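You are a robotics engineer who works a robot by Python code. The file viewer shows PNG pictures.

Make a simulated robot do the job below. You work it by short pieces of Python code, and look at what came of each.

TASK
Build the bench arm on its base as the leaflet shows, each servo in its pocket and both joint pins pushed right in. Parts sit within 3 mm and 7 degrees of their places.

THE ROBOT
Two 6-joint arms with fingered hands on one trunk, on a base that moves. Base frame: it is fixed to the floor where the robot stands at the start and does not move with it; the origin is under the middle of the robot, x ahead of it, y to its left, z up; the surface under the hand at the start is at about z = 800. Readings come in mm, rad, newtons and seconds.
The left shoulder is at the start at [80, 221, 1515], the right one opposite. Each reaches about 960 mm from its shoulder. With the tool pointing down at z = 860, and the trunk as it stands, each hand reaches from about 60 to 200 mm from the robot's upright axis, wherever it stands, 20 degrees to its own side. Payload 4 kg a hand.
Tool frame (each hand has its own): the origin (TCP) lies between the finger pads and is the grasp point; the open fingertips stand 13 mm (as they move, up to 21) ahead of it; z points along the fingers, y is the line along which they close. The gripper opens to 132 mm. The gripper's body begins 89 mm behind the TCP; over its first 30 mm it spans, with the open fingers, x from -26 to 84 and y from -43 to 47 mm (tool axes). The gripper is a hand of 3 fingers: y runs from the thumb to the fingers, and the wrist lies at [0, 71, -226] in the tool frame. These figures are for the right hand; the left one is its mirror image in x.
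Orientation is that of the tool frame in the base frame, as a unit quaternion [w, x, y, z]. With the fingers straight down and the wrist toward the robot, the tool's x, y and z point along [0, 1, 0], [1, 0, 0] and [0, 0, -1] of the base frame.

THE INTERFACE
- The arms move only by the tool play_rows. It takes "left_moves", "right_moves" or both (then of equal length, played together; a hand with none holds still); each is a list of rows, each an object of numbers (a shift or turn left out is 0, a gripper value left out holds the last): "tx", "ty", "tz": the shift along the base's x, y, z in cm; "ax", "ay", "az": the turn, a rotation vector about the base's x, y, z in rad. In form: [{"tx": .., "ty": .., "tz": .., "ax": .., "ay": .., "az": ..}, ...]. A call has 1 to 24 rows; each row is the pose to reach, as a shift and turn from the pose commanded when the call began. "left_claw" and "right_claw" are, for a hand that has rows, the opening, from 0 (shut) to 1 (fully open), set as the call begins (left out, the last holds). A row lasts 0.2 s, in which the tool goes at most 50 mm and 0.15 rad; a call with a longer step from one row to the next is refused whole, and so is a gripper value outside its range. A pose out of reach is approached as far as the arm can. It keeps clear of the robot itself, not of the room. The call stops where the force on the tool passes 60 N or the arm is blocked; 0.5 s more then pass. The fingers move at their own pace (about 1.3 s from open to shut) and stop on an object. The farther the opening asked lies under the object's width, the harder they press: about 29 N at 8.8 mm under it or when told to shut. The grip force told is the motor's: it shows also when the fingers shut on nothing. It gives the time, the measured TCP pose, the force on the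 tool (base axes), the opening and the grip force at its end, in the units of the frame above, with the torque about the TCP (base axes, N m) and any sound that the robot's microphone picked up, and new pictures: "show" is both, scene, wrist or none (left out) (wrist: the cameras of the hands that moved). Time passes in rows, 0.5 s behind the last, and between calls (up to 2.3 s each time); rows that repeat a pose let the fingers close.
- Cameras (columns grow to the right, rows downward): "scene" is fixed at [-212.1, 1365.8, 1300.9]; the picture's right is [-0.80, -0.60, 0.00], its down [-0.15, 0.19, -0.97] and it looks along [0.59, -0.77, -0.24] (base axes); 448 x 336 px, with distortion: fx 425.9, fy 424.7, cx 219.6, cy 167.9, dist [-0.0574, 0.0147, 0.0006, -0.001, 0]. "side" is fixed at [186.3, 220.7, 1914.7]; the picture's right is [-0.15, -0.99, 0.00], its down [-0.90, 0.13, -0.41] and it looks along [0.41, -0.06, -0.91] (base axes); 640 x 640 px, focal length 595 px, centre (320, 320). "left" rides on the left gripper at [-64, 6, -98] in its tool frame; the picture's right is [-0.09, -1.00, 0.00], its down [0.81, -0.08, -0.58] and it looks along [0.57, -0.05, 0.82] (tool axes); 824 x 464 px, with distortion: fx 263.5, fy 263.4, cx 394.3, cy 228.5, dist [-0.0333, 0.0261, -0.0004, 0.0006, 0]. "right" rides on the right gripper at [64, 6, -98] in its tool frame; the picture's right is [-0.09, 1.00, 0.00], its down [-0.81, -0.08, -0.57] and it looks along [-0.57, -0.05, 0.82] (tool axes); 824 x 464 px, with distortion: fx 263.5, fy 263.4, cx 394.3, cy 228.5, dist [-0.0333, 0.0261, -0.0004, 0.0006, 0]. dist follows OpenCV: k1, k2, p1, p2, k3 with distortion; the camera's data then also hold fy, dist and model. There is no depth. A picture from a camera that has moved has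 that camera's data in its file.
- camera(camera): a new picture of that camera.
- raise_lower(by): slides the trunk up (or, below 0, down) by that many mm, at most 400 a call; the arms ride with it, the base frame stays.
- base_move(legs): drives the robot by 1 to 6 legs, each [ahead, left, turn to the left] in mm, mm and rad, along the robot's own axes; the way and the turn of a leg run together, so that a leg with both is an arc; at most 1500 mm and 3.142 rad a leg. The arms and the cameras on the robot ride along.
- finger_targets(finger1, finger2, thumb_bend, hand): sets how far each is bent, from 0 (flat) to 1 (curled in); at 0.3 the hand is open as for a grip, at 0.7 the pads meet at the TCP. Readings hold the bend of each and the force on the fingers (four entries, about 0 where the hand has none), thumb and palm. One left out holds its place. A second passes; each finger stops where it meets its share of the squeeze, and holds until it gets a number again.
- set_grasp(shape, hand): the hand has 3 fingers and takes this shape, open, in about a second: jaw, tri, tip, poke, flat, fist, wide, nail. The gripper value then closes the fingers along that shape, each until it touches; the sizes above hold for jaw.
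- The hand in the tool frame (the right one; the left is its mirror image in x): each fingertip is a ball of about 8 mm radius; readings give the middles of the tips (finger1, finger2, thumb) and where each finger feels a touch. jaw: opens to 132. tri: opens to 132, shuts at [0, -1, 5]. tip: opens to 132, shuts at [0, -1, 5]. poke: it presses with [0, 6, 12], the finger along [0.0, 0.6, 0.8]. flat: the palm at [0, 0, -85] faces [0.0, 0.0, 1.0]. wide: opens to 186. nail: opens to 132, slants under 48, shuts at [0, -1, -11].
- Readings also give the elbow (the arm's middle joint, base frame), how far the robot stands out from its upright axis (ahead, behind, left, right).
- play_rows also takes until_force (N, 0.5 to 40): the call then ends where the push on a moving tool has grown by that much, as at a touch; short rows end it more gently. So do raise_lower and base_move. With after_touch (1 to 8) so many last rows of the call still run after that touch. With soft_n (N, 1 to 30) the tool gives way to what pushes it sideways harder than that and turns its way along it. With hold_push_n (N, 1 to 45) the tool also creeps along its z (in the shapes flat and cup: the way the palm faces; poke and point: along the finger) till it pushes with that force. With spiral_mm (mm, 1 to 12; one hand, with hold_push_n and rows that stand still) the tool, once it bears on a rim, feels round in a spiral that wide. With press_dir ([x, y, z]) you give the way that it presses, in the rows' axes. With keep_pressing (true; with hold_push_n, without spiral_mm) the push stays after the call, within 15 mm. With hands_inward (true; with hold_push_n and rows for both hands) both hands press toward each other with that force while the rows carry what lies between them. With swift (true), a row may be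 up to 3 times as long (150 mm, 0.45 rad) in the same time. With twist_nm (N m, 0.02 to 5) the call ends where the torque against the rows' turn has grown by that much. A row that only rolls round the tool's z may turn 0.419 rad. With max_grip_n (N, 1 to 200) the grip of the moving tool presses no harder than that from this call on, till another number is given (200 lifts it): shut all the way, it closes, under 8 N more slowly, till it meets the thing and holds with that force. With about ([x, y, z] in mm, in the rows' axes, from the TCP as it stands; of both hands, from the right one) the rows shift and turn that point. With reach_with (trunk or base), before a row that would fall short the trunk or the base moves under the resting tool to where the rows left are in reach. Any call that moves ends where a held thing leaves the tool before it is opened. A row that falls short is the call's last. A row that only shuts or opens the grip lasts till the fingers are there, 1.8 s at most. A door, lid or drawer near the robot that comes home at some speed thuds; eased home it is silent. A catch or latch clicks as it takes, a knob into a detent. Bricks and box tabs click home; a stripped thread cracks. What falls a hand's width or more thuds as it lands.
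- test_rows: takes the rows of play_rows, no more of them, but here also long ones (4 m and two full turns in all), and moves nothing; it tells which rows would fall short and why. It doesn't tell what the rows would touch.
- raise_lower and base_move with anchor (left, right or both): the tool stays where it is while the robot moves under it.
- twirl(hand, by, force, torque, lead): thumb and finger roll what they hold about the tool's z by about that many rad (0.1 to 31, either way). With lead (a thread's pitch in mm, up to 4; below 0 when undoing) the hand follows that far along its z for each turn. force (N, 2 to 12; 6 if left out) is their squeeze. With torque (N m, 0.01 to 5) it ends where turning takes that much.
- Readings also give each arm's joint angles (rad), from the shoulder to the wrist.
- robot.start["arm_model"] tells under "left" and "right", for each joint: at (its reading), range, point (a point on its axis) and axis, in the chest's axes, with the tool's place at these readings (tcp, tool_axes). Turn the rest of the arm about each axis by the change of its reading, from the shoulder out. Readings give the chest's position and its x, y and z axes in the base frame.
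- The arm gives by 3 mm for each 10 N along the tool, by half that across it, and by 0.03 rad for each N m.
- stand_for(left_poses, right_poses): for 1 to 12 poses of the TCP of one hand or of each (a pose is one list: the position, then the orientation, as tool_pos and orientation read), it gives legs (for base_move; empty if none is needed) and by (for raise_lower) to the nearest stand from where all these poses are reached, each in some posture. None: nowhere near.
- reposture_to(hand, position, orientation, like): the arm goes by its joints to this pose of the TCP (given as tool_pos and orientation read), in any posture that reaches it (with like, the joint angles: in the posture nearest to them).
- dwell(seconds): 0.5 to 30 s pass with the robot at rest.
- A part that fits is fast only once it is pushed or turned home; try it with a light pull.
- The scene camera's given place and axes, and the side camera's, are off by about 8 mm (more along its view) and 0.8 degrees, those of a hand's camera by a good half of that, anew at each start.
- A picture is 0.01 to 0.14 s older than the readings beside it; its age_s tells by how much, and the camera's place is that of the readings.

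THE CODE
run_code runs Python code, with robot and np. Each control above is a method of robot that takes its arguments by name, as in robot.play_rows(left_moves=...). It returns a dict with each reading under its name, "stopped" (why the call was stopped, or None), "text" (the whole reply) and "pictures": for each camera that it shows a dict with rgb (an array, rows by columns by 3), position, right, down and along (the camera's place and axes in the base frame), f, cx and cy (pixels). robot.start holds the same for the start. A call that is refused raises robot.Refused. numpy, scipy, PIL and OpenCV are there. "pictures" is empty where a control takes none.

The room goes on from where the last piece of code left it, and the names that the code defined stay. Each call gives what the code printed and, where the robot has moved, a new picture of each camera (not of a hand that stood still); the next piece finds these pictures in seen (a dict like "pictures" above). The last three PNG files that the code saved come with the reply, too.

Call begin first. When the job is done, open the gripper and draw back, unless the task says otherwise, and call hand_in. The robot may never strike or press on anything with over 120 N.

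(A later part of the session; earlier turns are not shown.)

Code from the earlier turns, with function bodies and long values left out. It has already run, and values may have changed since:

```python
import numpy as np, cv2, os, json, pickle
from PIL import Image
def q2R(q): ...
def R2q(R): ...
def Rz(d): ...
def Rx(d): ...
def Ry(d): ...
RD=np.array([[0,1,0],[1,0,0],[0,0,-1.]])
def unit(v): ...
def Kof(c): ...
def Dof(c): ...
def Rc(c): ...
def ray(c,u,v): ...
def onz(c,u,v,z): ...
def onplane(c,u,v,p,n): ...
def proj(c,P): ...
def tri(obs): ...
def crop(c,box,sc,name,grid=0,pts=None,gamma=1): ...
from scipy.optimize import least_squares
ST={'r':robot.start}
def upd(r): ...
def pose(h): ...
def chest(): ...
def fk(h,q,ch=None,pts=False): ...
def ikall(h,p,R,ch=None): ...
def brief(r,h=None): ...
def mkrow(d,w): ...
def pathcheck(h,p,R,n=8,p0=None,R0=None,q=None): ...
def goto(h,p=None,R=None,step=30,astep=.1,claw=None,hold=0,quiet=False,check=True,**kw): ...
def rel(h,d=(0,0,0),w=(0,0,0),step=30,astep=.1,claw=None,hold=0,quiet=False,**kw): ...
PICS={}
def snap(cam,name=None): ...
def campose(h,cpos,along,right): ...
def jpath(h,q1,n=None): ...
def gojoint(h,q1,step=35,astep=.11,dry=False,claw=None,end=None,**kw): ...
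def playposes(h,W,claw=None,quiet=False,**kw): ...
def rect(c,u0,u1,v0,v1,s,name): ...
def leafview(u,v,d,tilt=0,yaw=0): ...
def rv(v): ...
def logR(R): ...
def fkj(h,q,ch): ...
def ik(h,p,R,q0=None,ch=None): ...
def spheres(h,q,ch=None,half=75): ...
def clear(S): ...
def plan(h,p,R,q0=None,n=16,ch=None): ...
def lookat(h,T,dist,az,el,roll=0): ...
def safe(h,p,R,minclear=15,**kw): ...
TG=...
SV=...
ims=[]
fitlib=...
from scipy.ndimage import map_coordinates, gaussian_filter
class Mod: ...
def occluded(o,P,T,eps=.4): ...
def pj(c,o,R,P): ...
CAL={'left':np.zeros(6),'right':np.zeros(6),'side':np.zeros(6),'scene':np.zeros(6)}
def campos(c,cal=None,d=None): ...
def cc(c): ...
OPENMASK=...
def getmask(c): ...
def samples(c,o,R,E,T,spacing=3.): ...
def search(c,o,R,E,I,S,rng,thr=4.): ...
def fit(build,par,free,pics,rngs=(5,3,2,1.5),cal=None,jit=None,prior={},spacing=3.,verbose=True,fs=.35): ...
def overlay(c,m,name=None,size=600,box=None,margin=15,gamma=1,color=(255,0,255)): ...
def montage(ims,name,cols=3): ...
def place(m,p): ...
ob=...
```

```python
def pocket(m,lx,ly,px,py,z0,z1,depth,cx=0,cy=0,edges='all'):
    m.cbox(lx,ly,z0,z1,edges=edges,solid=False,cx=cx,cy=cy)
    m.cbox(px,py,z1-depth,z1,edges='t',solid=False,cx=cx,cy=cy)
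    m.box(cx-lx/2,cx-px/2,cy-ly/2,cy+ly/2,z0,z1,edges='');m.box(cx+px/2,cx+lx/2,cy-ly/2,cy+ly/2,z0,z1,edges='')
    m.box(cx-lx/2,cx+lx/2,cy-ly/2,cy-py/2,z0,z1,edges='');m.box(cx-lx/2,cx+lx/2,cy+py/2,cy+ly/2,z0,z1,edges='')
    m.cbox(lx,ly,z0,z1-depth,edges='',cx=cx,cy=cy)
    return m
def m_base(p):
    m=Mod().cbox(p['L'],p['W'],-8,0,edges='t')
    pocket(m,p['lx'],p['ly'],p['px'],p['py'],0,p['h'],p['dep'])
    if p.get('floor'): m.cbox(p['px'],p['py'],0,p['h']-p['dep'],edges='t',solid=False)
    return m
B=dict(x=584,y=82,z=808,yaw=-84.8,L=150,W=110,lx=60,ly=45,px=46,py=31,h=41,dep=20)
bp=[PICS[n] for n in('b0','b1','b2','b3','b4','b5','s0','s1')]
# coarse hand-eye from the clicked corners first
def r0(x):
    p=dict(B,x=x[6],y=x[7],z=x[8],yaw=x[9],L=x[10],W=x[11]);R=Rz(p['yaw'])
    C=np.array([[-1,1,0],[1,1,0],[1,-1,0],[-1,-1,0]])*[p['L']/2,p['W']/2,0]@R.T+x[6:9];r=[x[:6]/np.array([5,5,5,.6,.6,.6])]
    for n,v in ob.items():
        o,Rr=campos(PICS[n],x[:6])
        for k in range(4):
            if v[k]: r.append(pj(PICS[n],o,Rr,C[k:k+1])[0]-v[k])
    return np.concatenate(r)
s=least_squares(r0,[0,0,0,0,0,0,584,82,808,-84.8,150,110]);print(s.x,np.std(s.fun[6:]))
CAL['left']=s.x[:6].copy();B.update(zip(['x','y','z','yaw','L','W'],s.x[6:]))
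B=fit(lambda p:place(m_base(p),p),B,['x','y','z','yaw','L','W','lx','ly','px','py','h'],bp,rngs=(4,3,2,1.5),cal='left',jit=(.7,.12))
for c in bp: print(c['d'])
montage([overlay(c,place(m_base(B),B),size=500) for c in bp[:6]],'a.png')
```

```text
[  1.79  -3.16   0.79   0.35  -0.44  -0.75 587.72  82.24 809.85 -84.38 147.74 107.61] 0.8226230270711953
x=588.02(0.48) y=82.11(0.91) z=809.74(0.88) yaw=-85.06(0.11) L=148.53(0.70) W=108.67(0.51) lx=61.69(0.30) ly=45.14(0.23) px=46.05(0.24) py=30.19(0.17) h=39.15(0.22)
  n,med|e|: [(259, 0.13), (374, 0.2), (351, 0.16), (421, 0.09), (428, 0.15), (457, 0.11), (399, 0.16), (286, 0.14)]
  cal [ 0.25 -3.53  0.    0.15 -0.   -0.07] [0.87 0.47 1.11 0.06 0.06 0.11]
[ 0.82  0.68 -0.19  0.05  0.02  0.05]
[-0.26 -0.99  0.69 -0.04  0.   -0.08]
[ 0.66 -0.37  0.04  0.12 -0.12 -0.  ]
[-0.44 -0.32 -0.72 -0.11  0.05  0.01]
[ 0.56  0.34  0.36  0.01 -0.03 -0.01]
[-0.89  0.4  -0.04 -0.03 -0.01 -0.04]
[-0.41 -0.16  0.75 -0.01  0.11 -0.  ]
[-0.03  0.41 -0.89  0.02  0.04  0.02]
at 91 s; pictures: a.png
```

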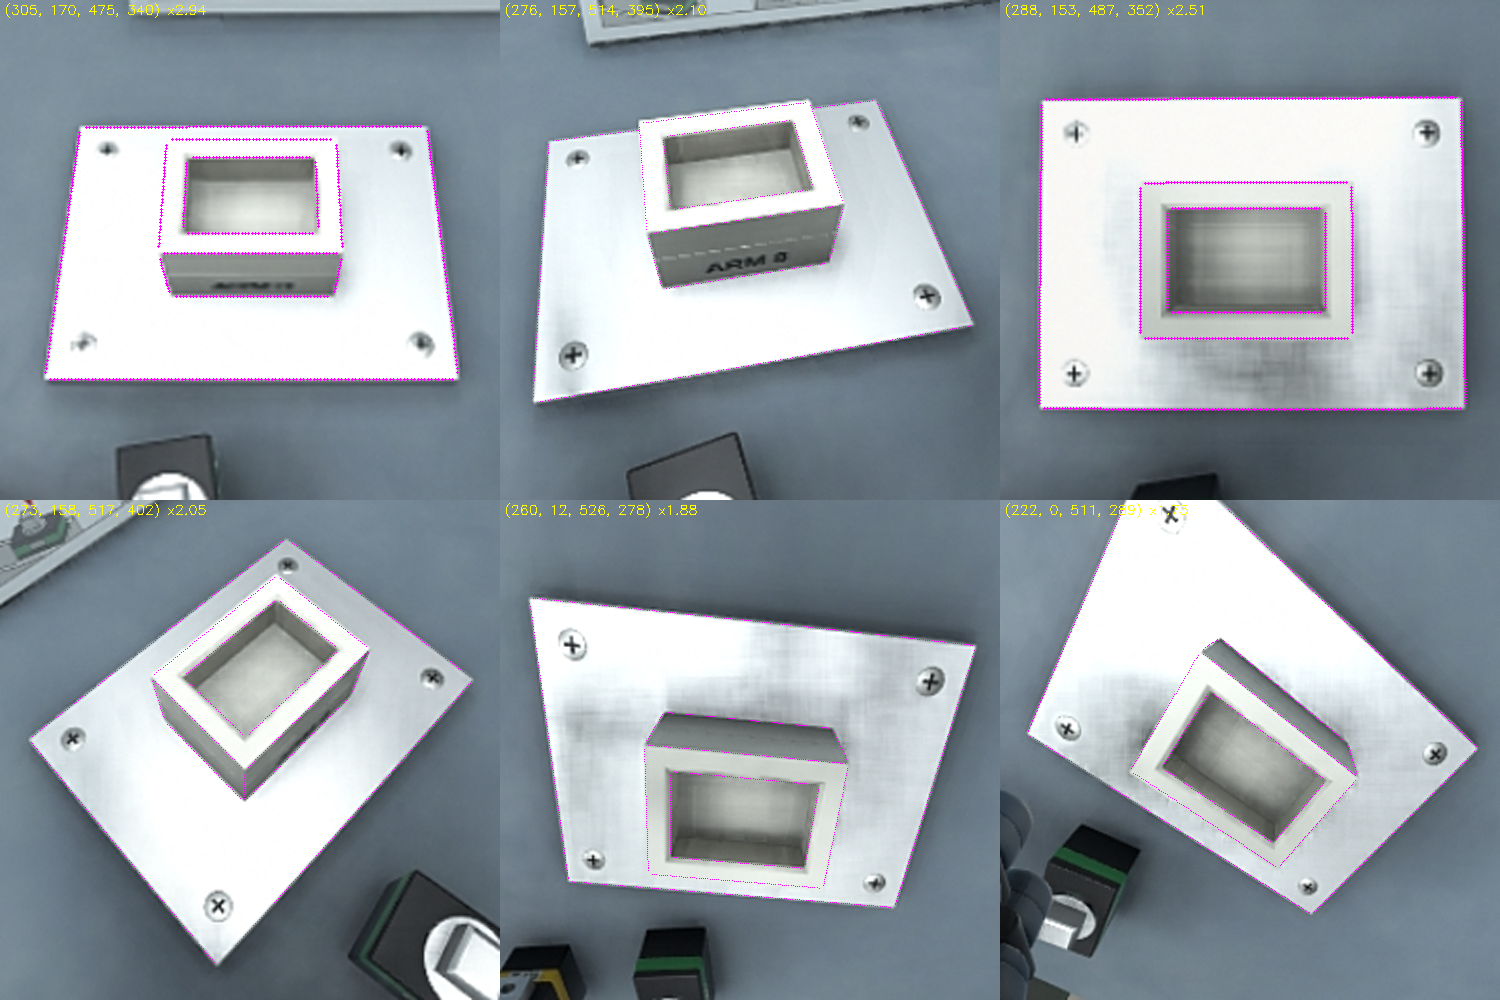

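```python
B=fit(lambda p:place(m_base(p),p),B,['x','y','z','yaw','L','W','lx','ly','px','py','h'],bp,rngs=(2,1.5),cal='left',jit=(.7,.1),prior={'L':(150.1,.3)})
montage([crop(PICS['s1'],(320,170,480,330),5,None,grid=20,gamma=.6),crop(PICS['b4'],(235,220,395,380),5,None,grid=20,gamma=.6),crop(PICS['b5'],(100,130,320,290),3.6,None,grid=20,gamma=.6),crop(PICS['s17'],(240,170,400,330),5,None,grid=20,gamma=.6)],'a.png',2)
montage([crop(PICS['s16'],(470,200,630,360),5,None,grid=20),crop(PICS['s17'],(470,160,630,320),5,None,grid=20),crop(PICS['s8'],(300,160,480,320),4.4,None,grid=20),crop(PICS['b2'],(0,240,160,400),5,None,grid=20,gamma=.6)],'b.png',2)
```

```text
x=588.31(0.46) y=81.87(0.89) z=809.09(0.79) yaw=-85.04(0.10) L=149.85(0.28) W=109.64(0.21) lx=62.23(0.14) ly=45.55(0.12) px=46.46(0.13) py=30.45(0.11) h=39.50(0.13)
  n,med|e|: [(259, 0.12), (374, 0.2), (351, 0.16), (421, 0.09), (428, 0.15), (457, 0.11), (399, 0.17), (286, 0.14)]
  cal [ 0.48 -3.48 -1.4   0.15 -0.   -0.09] [0.86 0.47 0.87 0.05 0.05 0.1 ]
at 91 s; pictures: a.png, b.png
```

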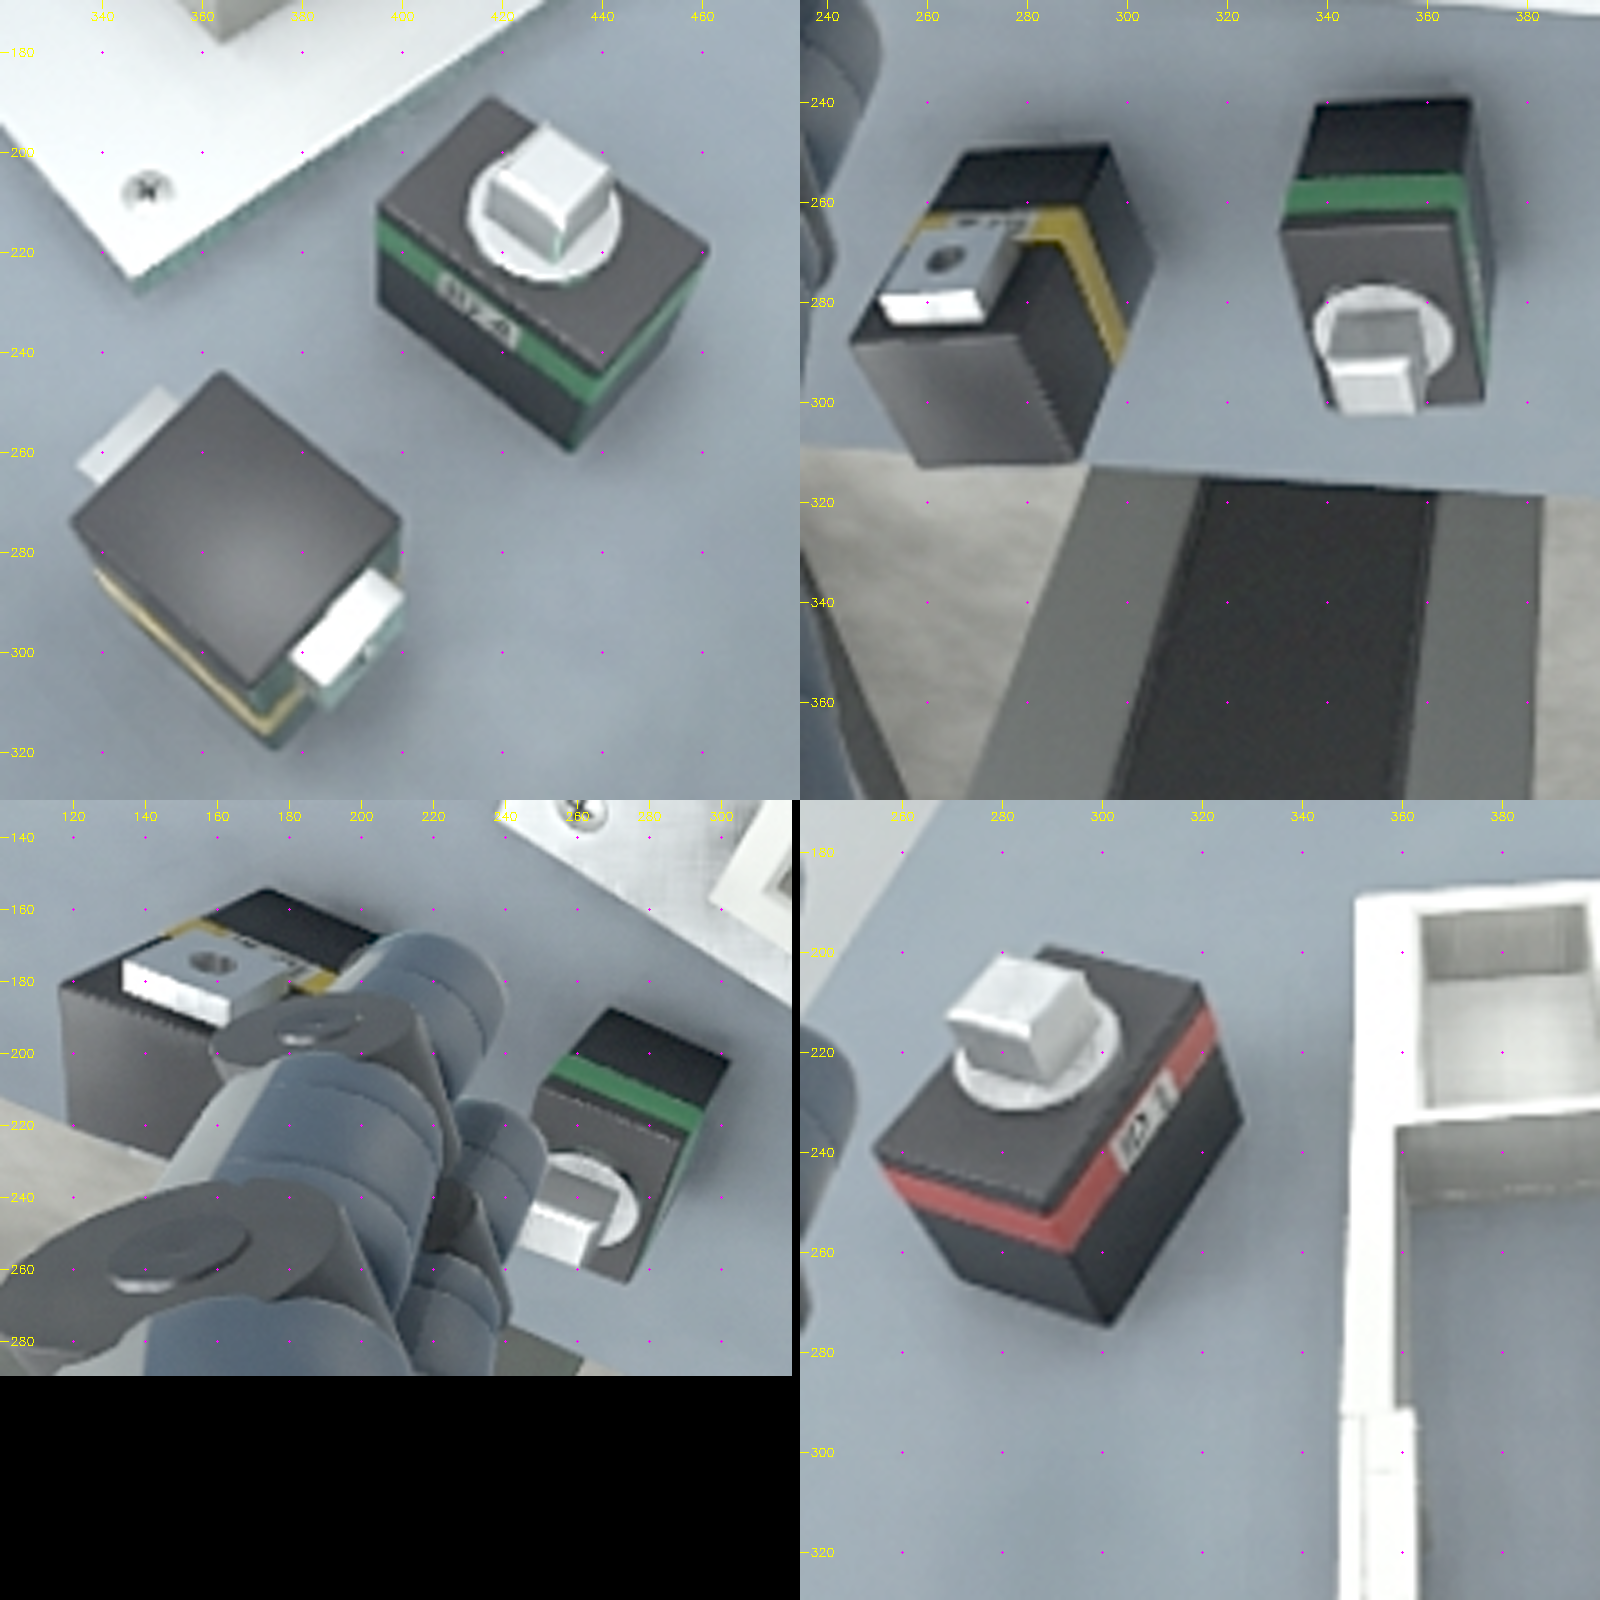

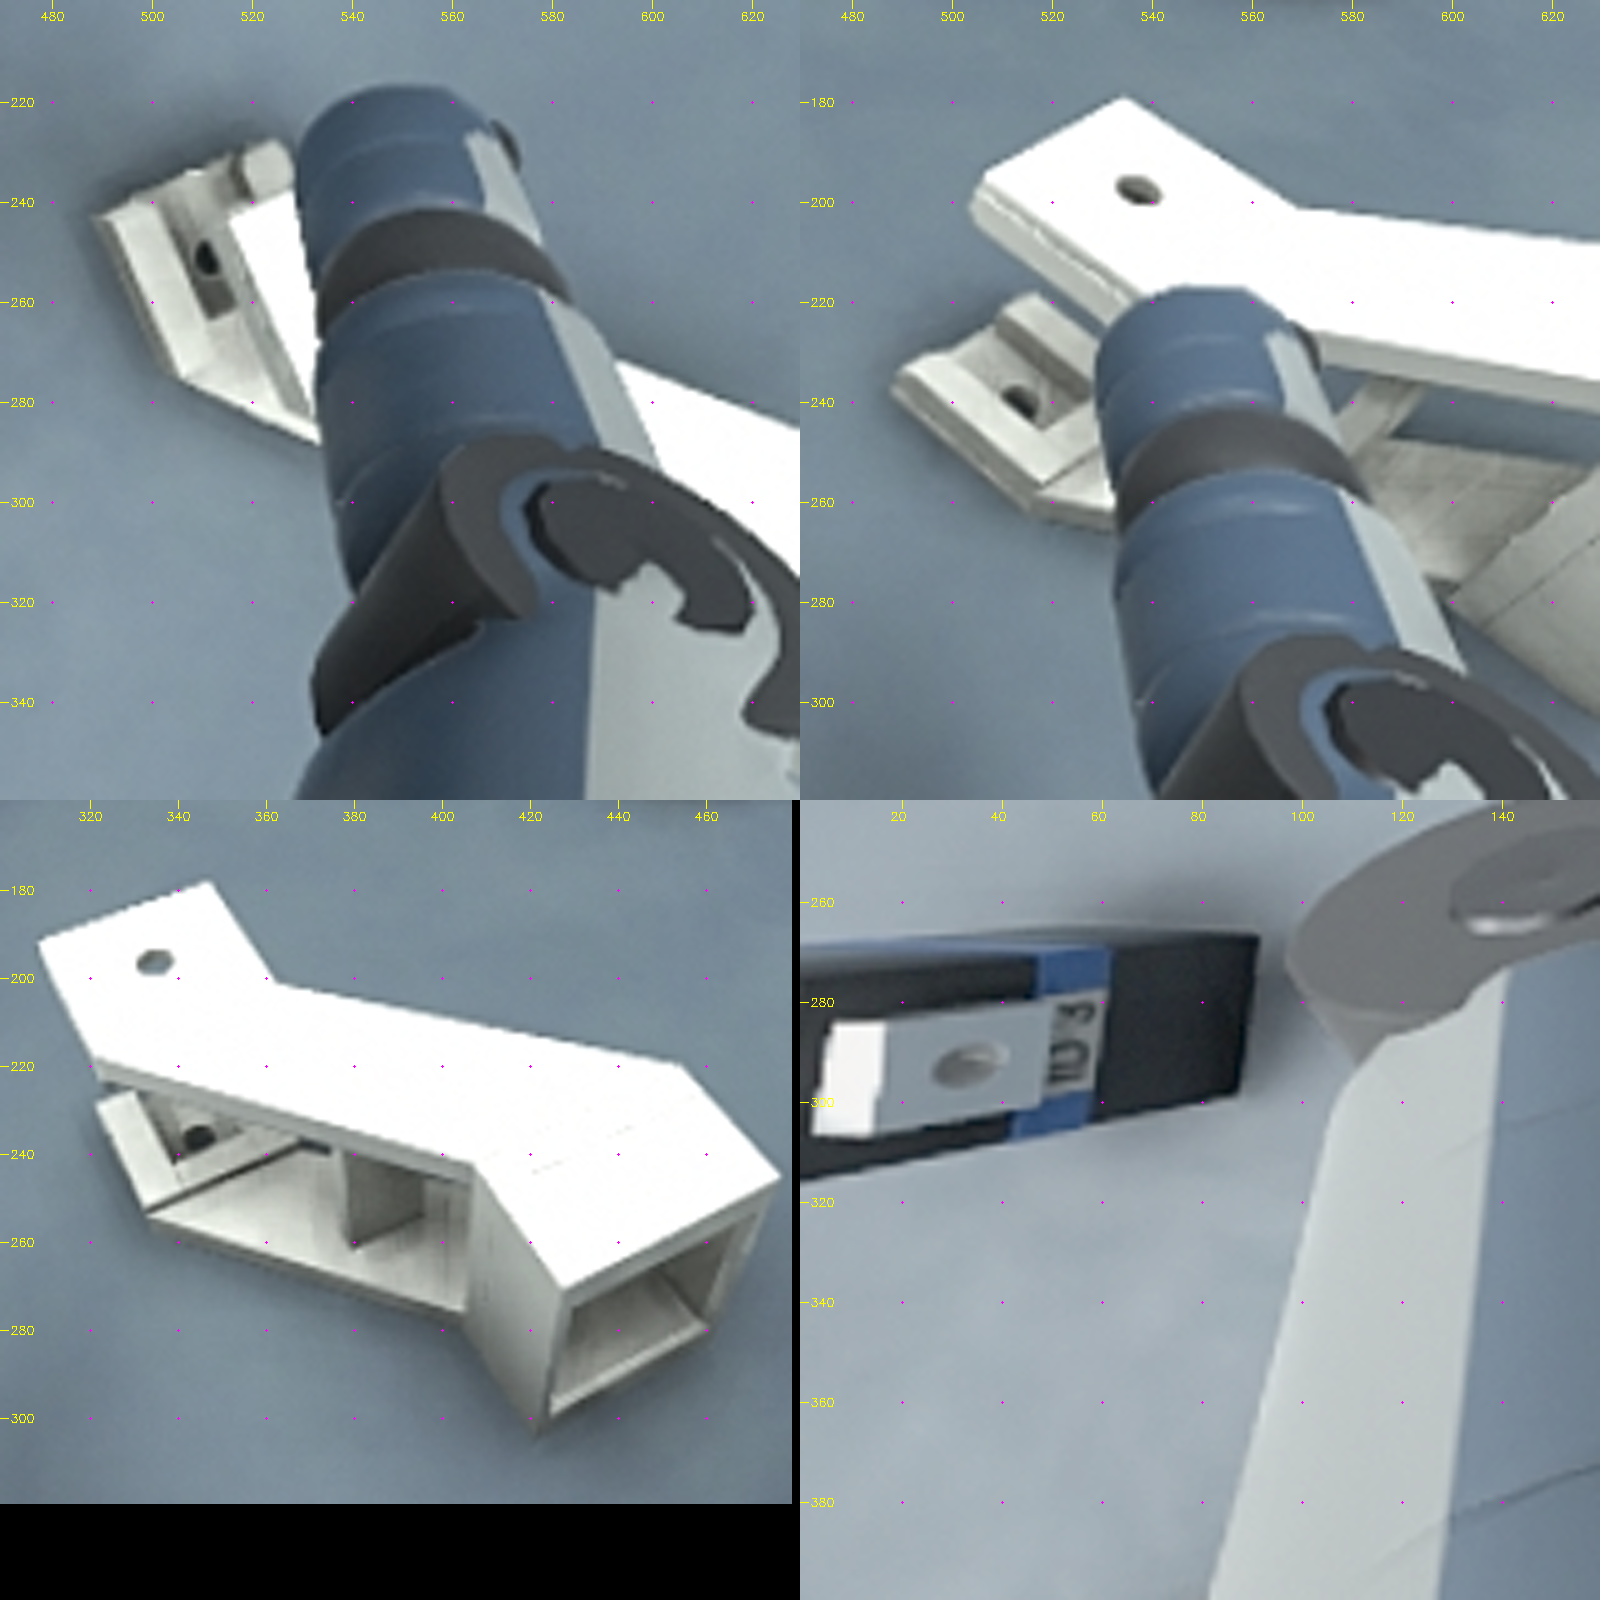

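```python
def C(n): return cc(PICS[n])
def t3(*a):
    P,e=tri([(C(a[i]),a[i+1],a[i+2]) for i in range(0,len(a),3)]);print(P,np.abs(e).max());return P
def m2(X,Y,k=0): # montage cell coords -> px
    return 254+(X%560)/2-.25,100+(Y%560)/2-.25
print('green top');
t3('s1',418,189,'b4',365,263,'s0',*m2(383,237)); t3('s1',395,211,'b4',331,265,'s0',*m2(310,247)); t3('s1',461,219.5,'b4',371,300,'s0',*m2(400,350)); t3('s1',439,243,'s0',*m2(327,361))
print('green horn');t3('s1',429,194,'b4',356,292);print('green bottom');t3('s1',395,230,'b4',338,240)
print('yellow top');t3('s1',364,244,'b4',278,287,'s0',*m2(203,283)); t3('s1',334,274,'b4',244.5,288,'s0',*m2(124,294)); t3('s1',400,274,'b4',290,312,'s0',*m2(215,372)); t3('s1',370,307,'b4',258,313,'s0',*m2(136,385))
print('y horn');t3('s1',351,247,'b4',268,278,'s0',*m2(184,268));t3('s1',335,263,'b4',251,278.5,'s0',*m2(142,273));t3('b4',263.5,271,'b5',158.5,175)
print('red top');t3('s17',254.5,239,'s16',*m2(566,833));t3('s17',289,250,'s16',*m2(634,869));t3('s17',319.5,206.5,'s16',*m2(694,764));t3('s17',288,199,'s16',*m2(626,729));t3('s17',269,213,'s16',*m2(584,803))
print('upper');
U7=[m2(*a) for a in[(662,203),(745,167),(779,245),(958,315),(986,378),(886,423),(858,358),(696,281),(719,223)]]
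U8=[(308.5,191.5),(347,178),(362,201),(454.5,220),(476.5,245),(428,270),(407,242),(321,218),(334.5,196.5)]
UP=np.array([t3('s7',*a,'s8',*b) for a,b in zip(U7,U8)])
print('fore');F16=[m2(*a) for a in[(763,695),(896,705),(870,1063),(845,1062),(754,1055),(730,1053),(790,708),(866,713),(860,829),(782,825),(770,835),(867,841),(761,969),(852,979)]]
F17=[m2(*a) for a in[(1315,738),(1431,731),(1492,1032),(1460,1037),(1340,1046),(1307,1050),(1338,743),(1407,740),(1420,818),(1341,823),(1332,830),(1431,823),(1337,944),(1445,935)]]
FO=np.array([t3('s16',*a,'s17',*b) for a,b in zip(F16,F17)])
print('palm');PA=np.array([t3('s11',*m2(*a),'s10',*m2(*b)) for a,b in zip([(1314,831),(1414,785),(1481,916),(1381,968),(1349,835),(1395,934)],[(756,817),(849,780),(915,884),(814,929),(790,797),(830,873)])])
print('f1');F1=np.array([t3('s12',*m2(*a),'s13',*m2(*b)) for a,b in zip([(303,208),(347,233),(323,276),(278,251),(232,331),(206,416),(217,421),(250,343),(287,256),(311,270),(313,241)],[(858,212),(897,229),(875,263),(832,245),(783,306),(748,384),(758,390),(801,316),(842,249),(865,259),(866,236)])])
```

```text
green top
[507.72  87.68 836.04] 0.4
[500.85 115.94 836.19] 0.3
[463.97  77.45 836.89] 0.4
[457.53 105.75 838.28] 0.3
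green horn
[490.24  91.84 852.51] 0.1
green bottom
[500.9  115.87 802.41] 0.0
yellow top
[483.26 154.7  851.55] 0.4
[476.36 182.62 851.18] 0.7
[451.47 146.92 851.16] 0.3
[444.51 174.96 851.43] 0.7
y horn
[488.19 163.09 847.92] 0.8
[484.48 178.05 847.3 ] 0.7
[485.55 170.92 839.  ] 0.4
red top
[620.36 625.89 836.68] 0.3
[616.49 597.48 835.34] 0.3
[661.19 590.85 835.67] 0.5
[664.66 619.81 836.02] 0.5
[634.8  616.53 850.9 ] 0.8
upper
[678.51 450.52 855.2 ] 0.4
[700.5  427.66 855.09] 0.4
[678.8  407.03 855.71] 1.0
[677.69 339.93 855.46] 0.2
[660.59 323.55 855.03] 0.5
[634.33 350.64 855.64] 0.3
[651.74 367.38 854.88] 0.4
[656.93 430.01 854.49] 0.9
[678.86 429.31 854.77] 0.5
fore
[697.16 577.06 825.69] 0.8
[712.09 525.7  824.77] 1.1
[577.86 488.27 830.2 ] 0.6
[574.87 497.28 830.03] 0.7
[565.93 530.63 831.28] 0.9
[563.29 539.52 830.93] 0.8
[695.97 565.51 825.41] 0.4
[705.12 535.86 823.76] 1.1
[660.53 522.36 822.77] 0.6
[651.15 552.39 824.41] 0.1
[645.93 554.92 825.82] 0.6
[657.03 517.81 824.71] 1.1
[596.94 539.62 830.27] 0.7
[605.69 505.74 831.38] 0.8
palm
[864.82 385.29 813.03] 0.9
[885.28 348.72 816.08] 1.1
[838.4  320.26 815.18] 1.1
[816.98 355.35 815.93] 0.7
[861.77 369.49 832.42] 1.3
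[830.05 351.03 833.62] 1.2
f1
[864.64 532.85 816.47] 0.9
[860.61 513.76 816.84] 0.2
[841.68 517.08 814.69] 0.1
[845.26 536.9  814.01] 0.3
[809.79 542.84 814.84] 0.3
[776.91 540.89 814.32] 0.4
[776.42 536.67 813.83] 0.1
[807.87 534.75 815.04] 0.3
[844.72 532.62 813.78] 0.7
[842.54 521.93 814.21] 0.6
[853.43 525.08 815.59] 0.5
at 91 s; pictures: none, as the robot has not moved
```

```python
models=r'''
def m_servoA(p):
    m=Mod().cbox(p['lx'],p['ly'],0,p['h'])
    m.cbox(p['lx']+.4,p['ly']+.4,p['b0'],p['b1'],edges='tb',solid=False)
    m.cbox(p['s'],p['s'],p['h']+p['hd'],p['hh']-1,edges='bv'); m.cbox(p['s']-p['ch'],p['s']-p['ch'],p['hh']-1,p['hh'],edges='t')
    m.circle((0,0,p['h']+p['hd']*.5),p['rd'])
    return m
def m_servoB(p):
    m=Mod().cbox(p['lx'],p['ly'],0,p['h'])
    m.cbox(p['lx']+.4,p['ly']+.4,p['b0'],p['b1'],edges='tb',solid=False)
    for s in(1,-1):
        m.box(-p['w']/2,p['w']/2,*sorted((s*p['ly']/2,s*p['span']/2)),p['z0'],p['z1'])
        m.circle((0,s*p['span']/2,p['zh']),p['rh'],'y',8)
    return m
def m_upper(p):
    # origin at pin axis, mid plane; X,Y,Z as assembled
    m=Mod();a=p['cw']/2;b=p['bw']/2;ox=p['ox'];W=p['W']/2
    pol=[(-a,p['z0']),(a,p['z0']),(a,p['z1']),(ox+b,p['z2']),(ox+b,p['z3']),(ox-b,p['z3']),(ox-b,p['z2']),(-a,p['z1'])]
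    for s in(1,-1):
        for i in range(8):
            j=(i+1)%8; m.line((pol[i][0],s*W,pol[i][1]),(pol[j][0],s*W,pol[j][1]))
        ys=sorted((s*W,s*(W-p['t'])))
        m.prism([pol[7],pol[2],pol[3],pol[6]],*ys,axis='y',edges='')
        for i,j in((2,3),(6,7)): m.line((pol[i][0],s*(W-p['t']),pol[i][1]),(pol[j][0],s*(W-p['t']),pol[j][1]))
        m.box(-a,a,*ys,p['z0'],p['z1'],edges='')
        for sx in(1,-1):
            m.box(*sorted((sx*a,sx*p['sw']/2)),*sorted((s*W,s*p['gap']/2)),p['z0']+1,p['z1'],edges='')
            m.line((sx*a,s*p['gap']/2,p['z0']+2),(sx*a,s*p['gap']/2,p['z1']))
            m.line((sx*p['sw']/2,s*p['gap']/2,p['z0']+3),(sx*p['sw']/2,s*p['gap']/2,p['zs']))
        m.line((-p['sw']/2,s*p['gap']/2,p['zs']),(p['sw']/2,s*p['gap']/2,p['zs']))
        m.circle((0,s*W,0),p['rh'],'y',8)
    for x in(ox-b,ox+b):
        for z in(p['z2'],p['z3']): m.line((x,-W,z),(x,W,z))
    pocket(m,p['bw'],p['W'],p['px'],p['py'],p['z2'],p['z3'],p['dep'],cx=ox,edges='')
    return m
def m_fore(p):
    # origin at pin axis, mid plane
    m=Mod();a=p['cw']/2;W=p['W']/2;z0=p['z0']
    for s in(1,-1):
        m.box(-a,a,*sorted((s*W,s*p['gap']/2)),z0,p['z1'])
        m.prism([(a,z0),(p['x1'],z0),(p['x1'],p['z2']),(a,p['z1b'])],*sorted((s*W,s*(W-p['t']))),axis='y',edges='')
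        for y in(s*W,s*(W-p['t'])):
            m.line((a,y,z0),(p['x1'],y,z0)); m.line((a,y,p['z1b']),(p['x1'],y,p['z2']))
        m.circle((0,s*W,0),p['rh'],'y',8)
    pocket(m,p['x2']-p['x1'],p['W'],p['px'],p['py'],z0,p['z2'],p['dep'],cx=(p['x1']+p['x2'])/2,edges='')
    for z in(z0,p['z2']):
        m.line((p['x1'],-W+p['t'],z),(p['x1'],W-p['t'],z)); m.line((p['x2'],-W,z),(p['x2'],W,z))
        for s in(1,-1): m.line((p['x1'],s*W,z),(p['x2'],s*W,z))
    for s in(1,-1): m.line((p['x2'],s*W,z0),(p['x2'],s*W,p['z2']))
    return m
def m_palm(p):
    m=Mod().box(p['x0'],p['x1'],-p['W']/2,p['W']/2,p['z0'],p['z1'])
    m.cbox(p['bx'],p['by'],0,p['z0'],edges='bv')
    for s in(1,-1): m.cbox(p['s'],p['s'],p['z1'],p['z2'],cx=p['pgx'],cy=s*p['pgy'])
    return m
def m_finger(p):
    # origin hub centre, bottom; sg=+1 far finger (bends to +Y), -1 near finger
    m=Mod();sg=p['sg'];h=p['h'];a=p['hub']/2
    pocket(m,p['hub'],p['hub'],p['s'],p['s'],0,h,h-.1)
    A=[(a,-p['w0']/2),(p['xk'],p['yk']-p['w1']/2),(p['xk'],p['yk']+p['w1']/2),(a,p['w0']/2)]
    Bq=[A[1],(p['xt'],p['yt']-p['w2']/2),(p['xt'],p['yt']+p['w2']/2),A[2]]
    A=[(x,sg*y) for x,y in A];Bq=[(x,sg*y) for x,y in Bq]
    m.prism(A,0,h,edges='');m.prism(Bq,0,h,edges='')
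    for z in(0,h):
        for u,v in((A[0],A[1]),(A[3],A[2]),(Bq[0],Bq[1]),(Bq[1],Bq[2]),(Bq[2],Bq[3])): m.line((*u,z),(*v,z))
    m.line((*Bq[2],0),(*Bq[2],h))
    return m
def m_turret(p):
    return pocket(Mod(),p['lx'],p['ly'],p['px'],p['py'],0,p['h'],p['dep'])
'''
open('h7.py','w').write(models); exec(models)
def hd(a,b): d=np.array(b)-a; return np.degrees(np.arctan2(d[1],d[0]))
def F(mf,par,free,names,show=None,size=500,**kw):
    pics=[PICS[n] for n in names]
    par=fit(lambda p:place(mf(p),p),par,free.split(),pics,**kw)
    if show is not None:
        for c in pics: show.append(overlay(c,place(mf(par),par),size=size,gamma=.8))
    return par
ims=[]
GR=dict(x=482.5,y=96.7,z=802,yaw=13.3,lx=45,ly=29,h=34,b0=23,b1=31,s=16,hd=2,hh=50,ch=1,rd=12)
GR=F(m_servoA,GR,'x y z yaw lx ly h b0 b1 s hd hh ch rd',['s0','s1','b4','b5','b1','b2','b3'],ims,size=400,rngs=(3,2,1.5))
YE=dict(x=463.9,y=164.8,z=802,yaw=-76.3,lx=29,ly=32.6,h=49.5,b0=20,b1=28,w=15.5,span=45.5,z0=28,z1=46,zh=37,rh=3.3)
YE=F(m_servoB,YE,'x y z yaw lx ly h b0 b1 w span z0 z1 zh rh',['s0','s1','b4','b5','b0'],ims,size=400,rngs=(3,2,1.5))
montage(ims,'a.png',4)
```

```text
x=482.43(0.03) y=96.60(0.02) z=802.61(0.21) yaw=13.74(0.11) lx=45.65(0.10) ly=29.77(0.06) h=34.76(0.25) b0=22.42(0.26) b1=30.99(0.24) s=14.31(0.14) hd=4.24(0.31) hh=49.20(0.26) ch=0.46(0.17) rd=12.13(0.04)
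  n,med|e|: [(191, 0.33), (204, 0.24), (172, 0.22), (182, 0.29), (226, 0.13), (227, 0.34), (257, 0.45)]
x=464.08(0.05) y=164.67(0.05) z=802.43(0.24) yaw=-75.59(0.19) lx=28.97(0.11) ly=33.38(0.11) h=49.30(0.26) b0=19.02(0.34) b1=27.36(0.41) w=15.50(0.20) span=45.68(0.15) z0=26.42(0.37) z1=45.29(0.26) zh=37.35(0.34) rh=3.21(0.17)
  n,med|e|: [(122, 0.47), (173, 0.31), (169, 0.17), (126, 0.14), (159, 0.29)]
at 91 s; pictures: a.png
```

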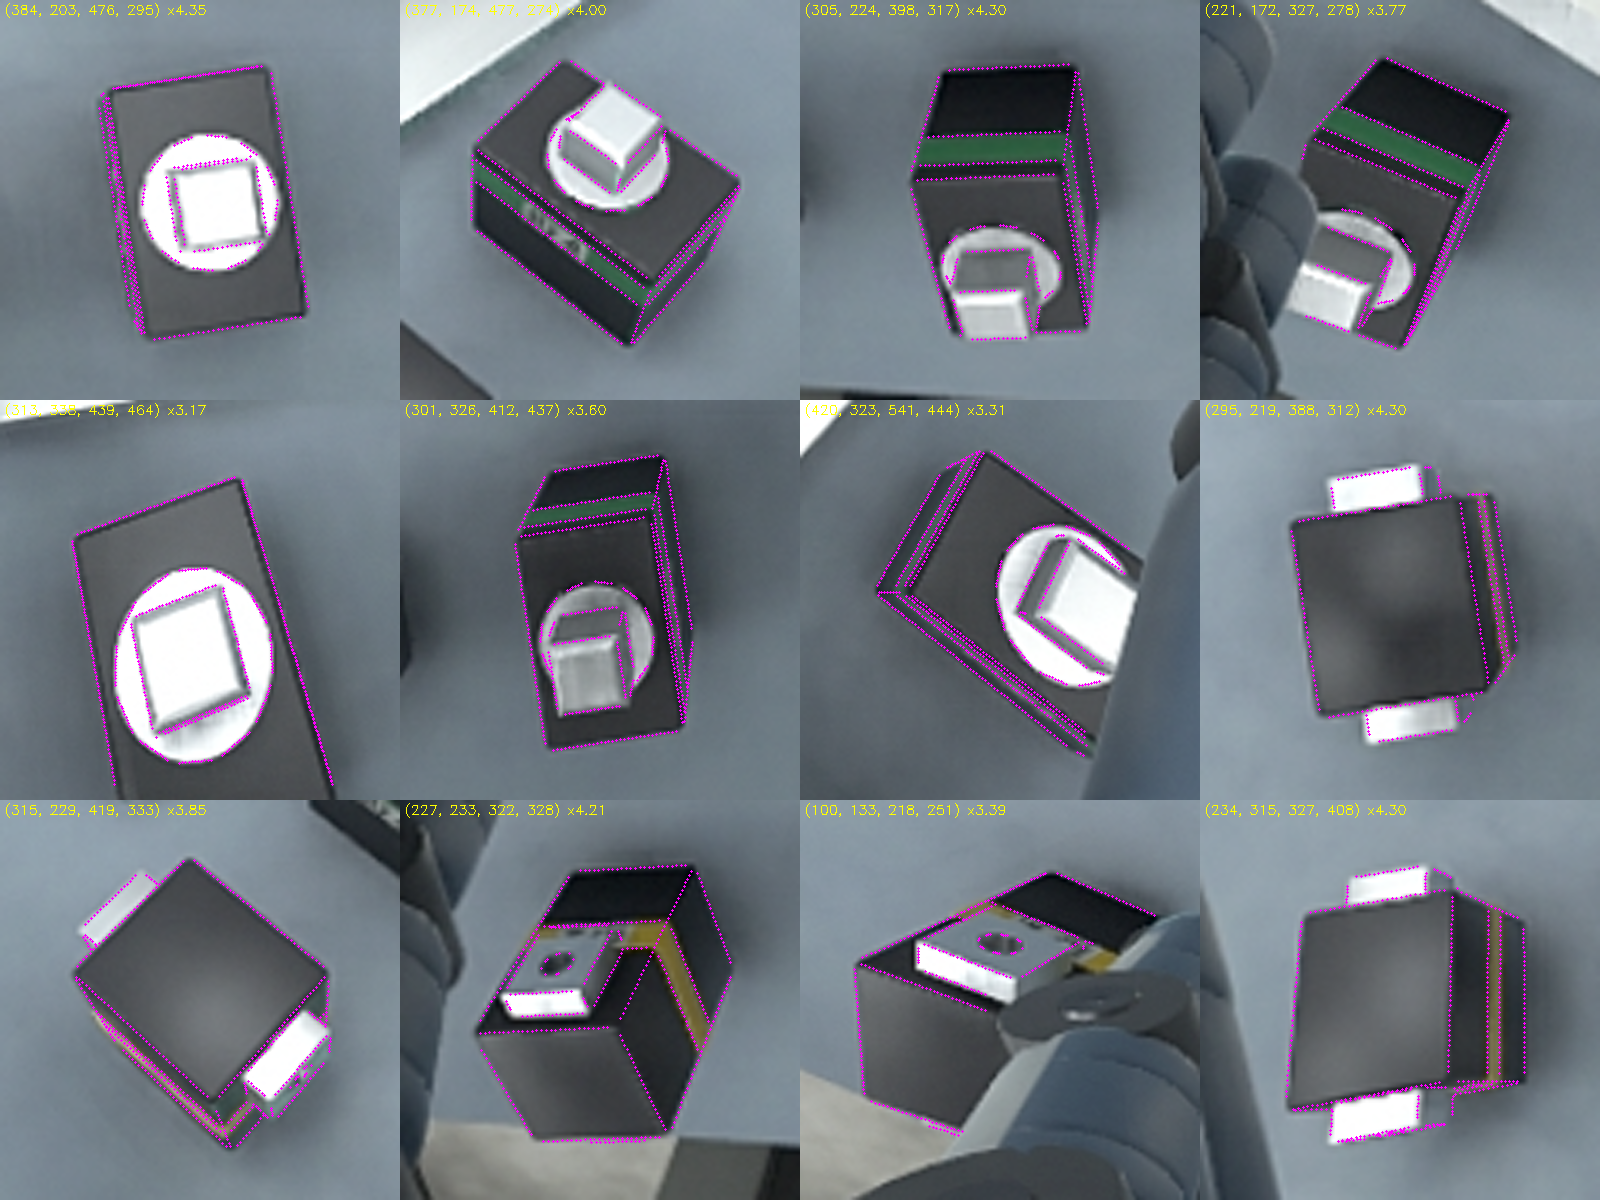

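```python
ims=[]
Za=unit((UP[5]+UP[4]-UP[6]-UP[3]+UP[2]+UP[7]-UP[0]-UP[1])*[1,1,0]);Ya=np.array([0,0,-1.]);Xa=np.cross(Ya,Za);print(Xa,Za)
print((UP-UP[8])@np.array([Xa,Ya,Za]).T)
UA=dict(x=678.9,y=429.3,z=828.5,yaw=hd([0,0,0],Xa),rx=-90,cw=31.6,bw=37.7,ox=-43,W=53,z0=-15,z1=15,z2=63,z3=87,t=5,sw=16,gap=36,zs=9,rh=3.3,px=30,py=34,dep=18)
print(Rz(UA['yaw'])@Rx(-90))
UA=F(m_upper,UA,'x y z yaw cw bw ox W z0 z1 z2 z3 t sw gap zs rh',['s7','s8','s9','s16','s17','b1','b2','s3'],ims,size=500,rngs=(3,2,1.5),jit=(.6,.08))
montage(ims[:6],'a.png',3);ims=[]
Xf=unit((FO[0]+FO[1]-FO[2]-FO[5])*[1,1,0]);e=(FO[2]+FO[5])/2;o=e+Xf*16;Rf=Rz(hd([0,0,0],Xf));print((FO-o)@Rf)
FA=dict(x=o[0],y=o[1],z=817,yaw=hd([0,0,0],Xf),cw=32,W=53.4,z0=-15,z1=14,z1b=13,z2=8,gap=35.5,t=7,x1=68,x2=123,px=46.5,py=30.5,dep=18,rh=3.3)
FA=F(m_fore,FA,'x y yaw cw W z0 z1 z1b z2 gap t x1 x2',['s16','s17','s14','s15','b0','s12'],ims,size=500,rngs=(3,2,1.5),jit=(.6,.08),prior={'cw':(32,.3)})
montage(ims[:6],'b.png',3)
```

```text
[-0.69  0.72  0.  ] [-0.72 -0.69  0.  ]
[[ 15.58  -0.43 -14.4 ]
 [-16.14  -0.32 -14.51]
 [-16.07  -0.95  15.43]
 [-63.84  -0.69  62.56]
 [-63.88  -0.26  86.25]
 [-26.15  -0.87  86.53]
 [-26.06  -0.11  62.39]
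 [ 15.65   0.28  15.38]
 [  0.     0.     0.  ]]
[[-0.69 -0.   -0.72]
 [ 0.72 -0.   -0.69]
 [ 0.   -1.    0.  ]]
x=678.87(0.33) y=428.90(0.29) z=829.83(0.40) yaw=133.64(0.11) cw=32.11(0.11) bw=38.13(0.11) ox=-44.77(0.17) W=51.48(0.16) z0=-14.82(0.17) z1=14.91(0.18) z2=62.08(0.21) z3=85.99(0.24) t=5.50(0.10) sw=16.00(0.24) gap=35.04(0.27) zs=8.15(0.24) rh=3.21(0.11)
  n,med|e|: [(186, 0.12), (343, 0.19), (291, 0.1), (141, 0.1), (307, 0.13), (180, 0.38), (135, 1.26), (347, 0.19)]
[[122.92  26.74  -4.87]
 [123.47 -26.74  -5.79]
 [-15.89 -26.64  -0.37]
 [-16.33 -17.17  -0.53]
 [-15.97  17.36   0.71]
 [-16.11  26.64   0.37]
 [118.67  15.94  -5.15]
 [119.49 -15.08  -6.81]
 [ 72.92 -16.07  -7.79]
 [ 71.97  15.37  -6.15]
 [ 67.62  19.22  -4.74]
 [ 68.32 -19.52  -5.86]
 [ 16.32  17.67  -0.29]
 [ 15.63 -17.32   0.81]]
x=585.52(0.33) y=518.41(0.30) yaw=15.65(0.05) cw=32.07(0.20) W=53.09(0.10) z0=-13.58(0.51) z1=14.67(0.38) z1b=14.86(0.44) z2=8.42(0.38) gap=34.67(0.14) t=6.58(0.06) x1=68.28(0.19) x2=122.62(0.25)
  n,med|e|: [(390, 0.16), (362, 0.19), (293, 0.19), (180, 0.14), (226, 0.29), (135, 0.46)]
at 91 s; pictures: a.png, b.png
```

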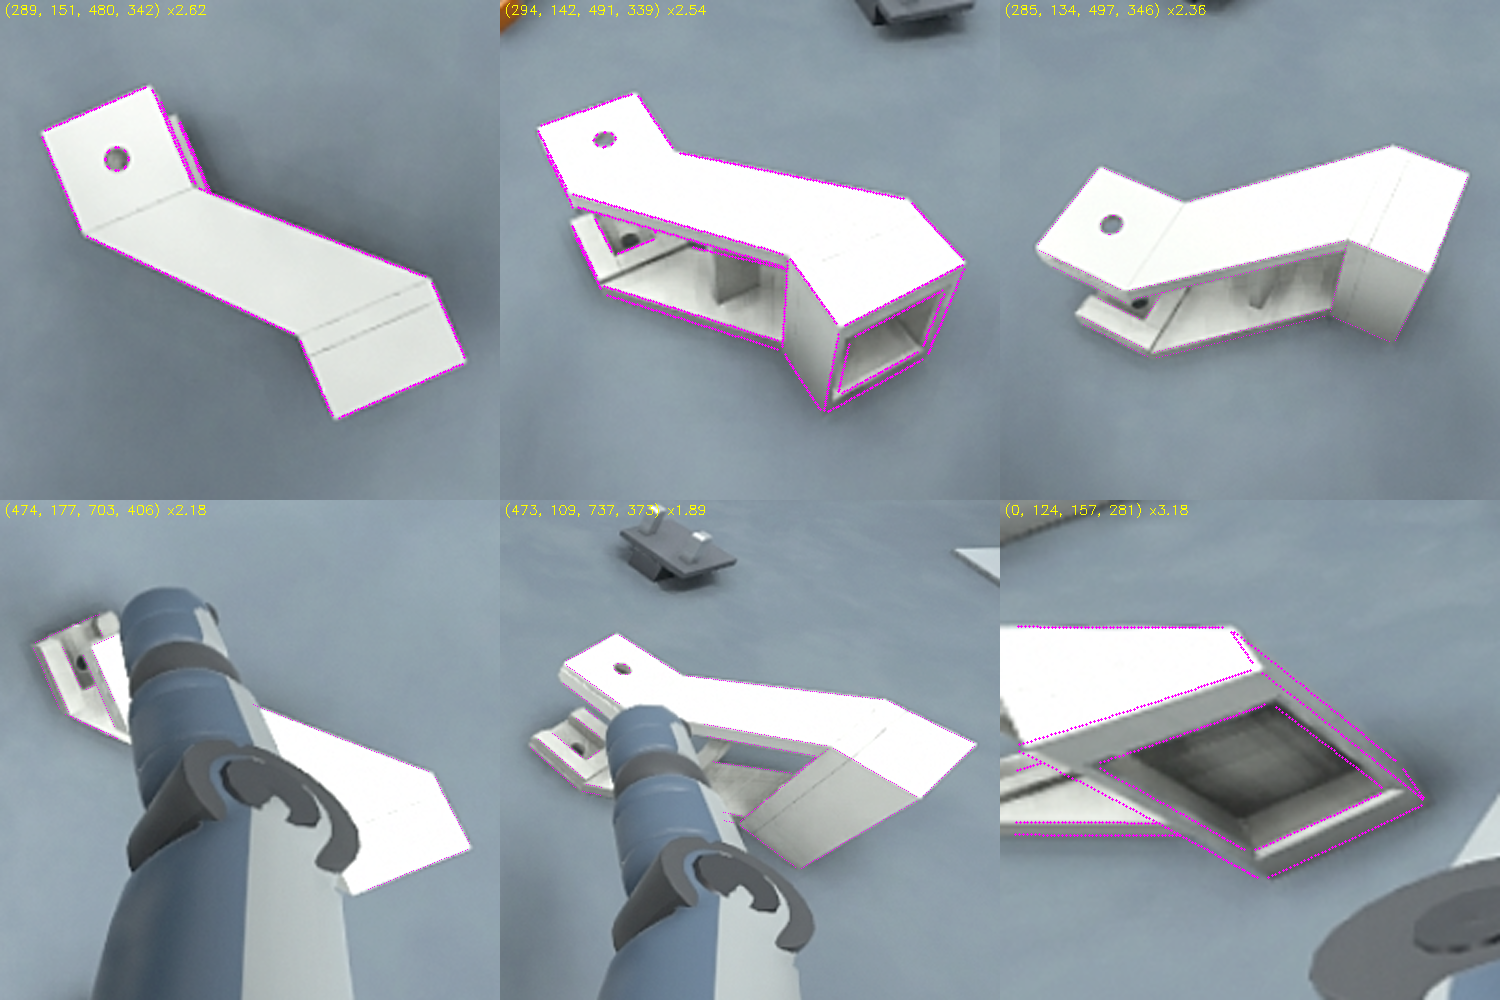

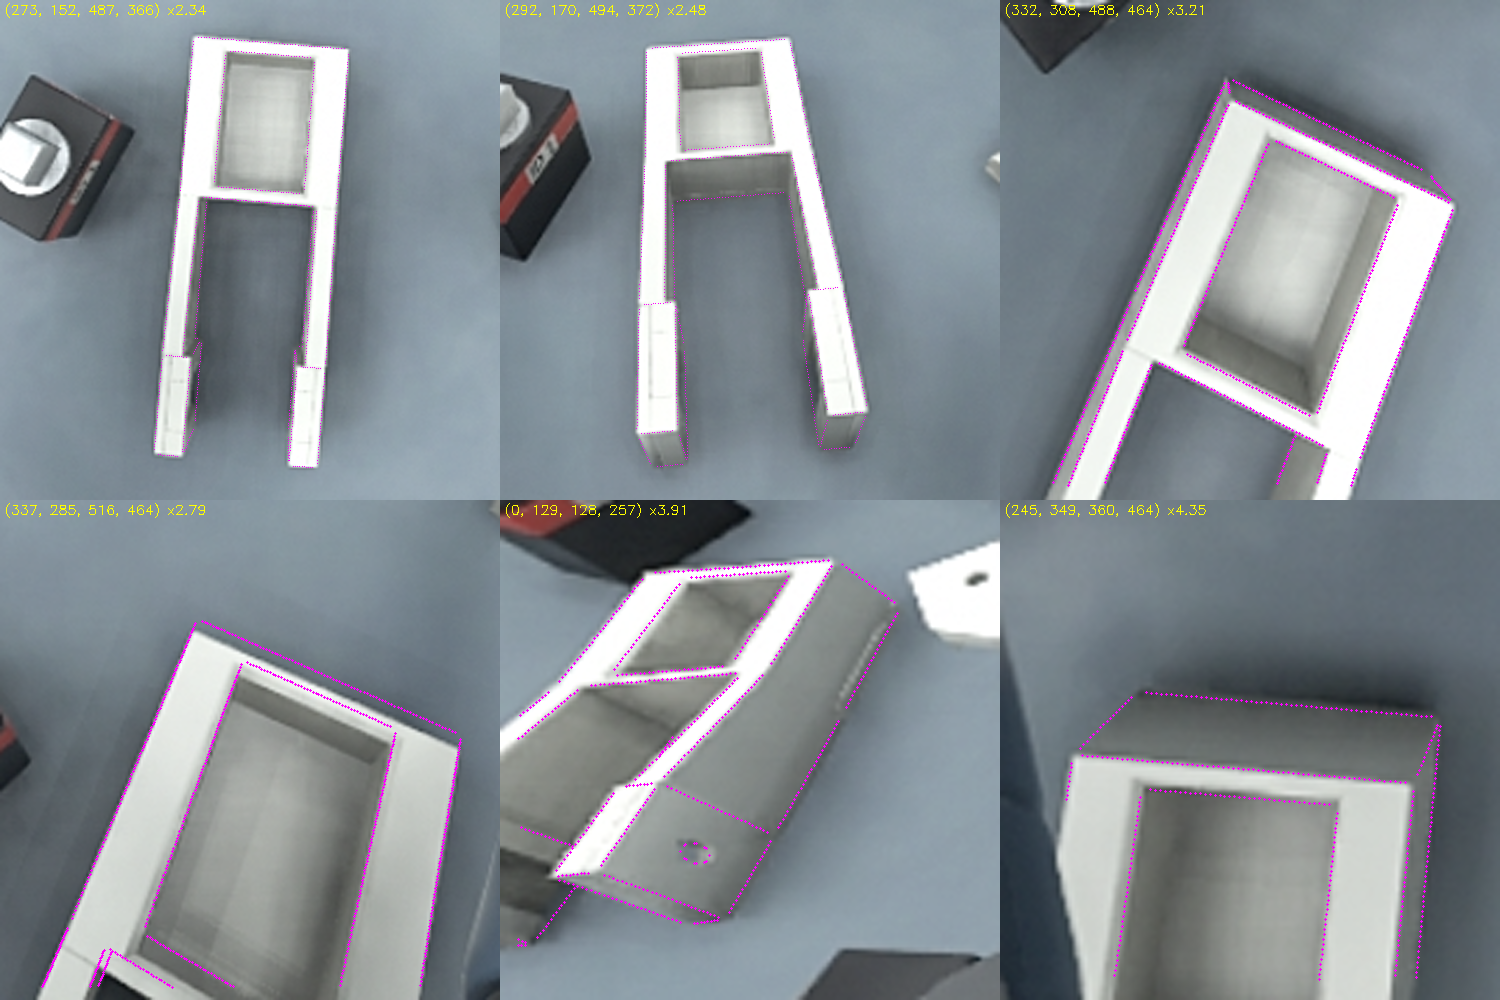

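```python
helper8=r'''
_goto=goto if '_goto' not in globals() else _goto
def goto(h,p=None,R=None,**kw):
    r=_goto(h,p,R,**kw); p1,R1=pose(h)
    if not r['stopped'] and not any(k in kw for k in('hold_push_n','until_force','soft_n')):
        if (p is not None and np.linalg.norm(p1-p)>5) or (R is not None and np.linalg.norm(logR(R1@R.T))>.04):
            print('FELL SHORT',p1,p); print(r['text'][:300]); raise Exception('short')
    return r
def down(yaw): return Rz(yaw)@RD
def jcheck(h,q1,q0=None):
    q0=np.array(ST['r'][h+'_joint angles'] if q0 is None else q0,float)
    Q=[q0+(np.array(q1)-q0)*i/30 for i in range(31)]
    P=np.array([fk(h,q)[0] for q in Q])
    cl=min(clear(spheres(h,q)) for q in Q)
    print('jpath min',P.min(0),'max',P.max(0),'clear',round(cl[0]),cl[1]); return cl[0]
'''
open('h8.py','w').write(helper8); exec(helper8)
RE=dict(GR,x=640.6,y=608.5,yaw=-8.4)
RE=F(m_servoA,RE,'x y yaw',['s16','s17'],rngs=(3,2,1.5))
for pp,yaw in (([620,590,1000],262),([640,608,835],262),([588,82,865],185),([588,82,950],185)):
    print(pp,yaw,ikall('left',np.array(pp,float),down(yaw)))
```

```text
x=639.62(0.05) y=608.13(0.06) yaw=-8.62(0.23)
  n,med|e|: [(229, 0.28), (213, 0.28)]
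[620, 590, 1000] 262 [(array([ 0.38,  0.3 ,  0.  ,  1.76, -0.59, -1.65, -2.26]), 0.36), (array([0.38, 0.3 , 0.  , 1.76, 2.55, 1.65, 0.88]), 0.31)]
[640, 608, 835] 262 [(array([ 0.39,  0.31,  0.  ,  1.25, -0.63, -1.23, -1.99]), 0.78), (array([0.39, 0.31, 0.  , 1.25, 2.52, 1.23, 1.15]), 0.35)]
[588, 82, 865] 185 [(array([-0.68,  0.15,  0.  ,  1.56, -0.49, -1.21, -2.32]), 0.68), (array([-0.68,  0.15,  0.  ,  1.56,  2.65,  1.21,  0.82]), 0.21)]
[588, 82, 950] 185 [(array([-0.67,  0.18,  0.  ,  1.77, -0.46, -1.42, -2.43]), 0.57), (array([-0.67,  0.18,  0.  ,  1.77,  2.68,  1.42,  0.71]), 0.18)]
at 91 s; pictures: none, as the robot has not moved
```

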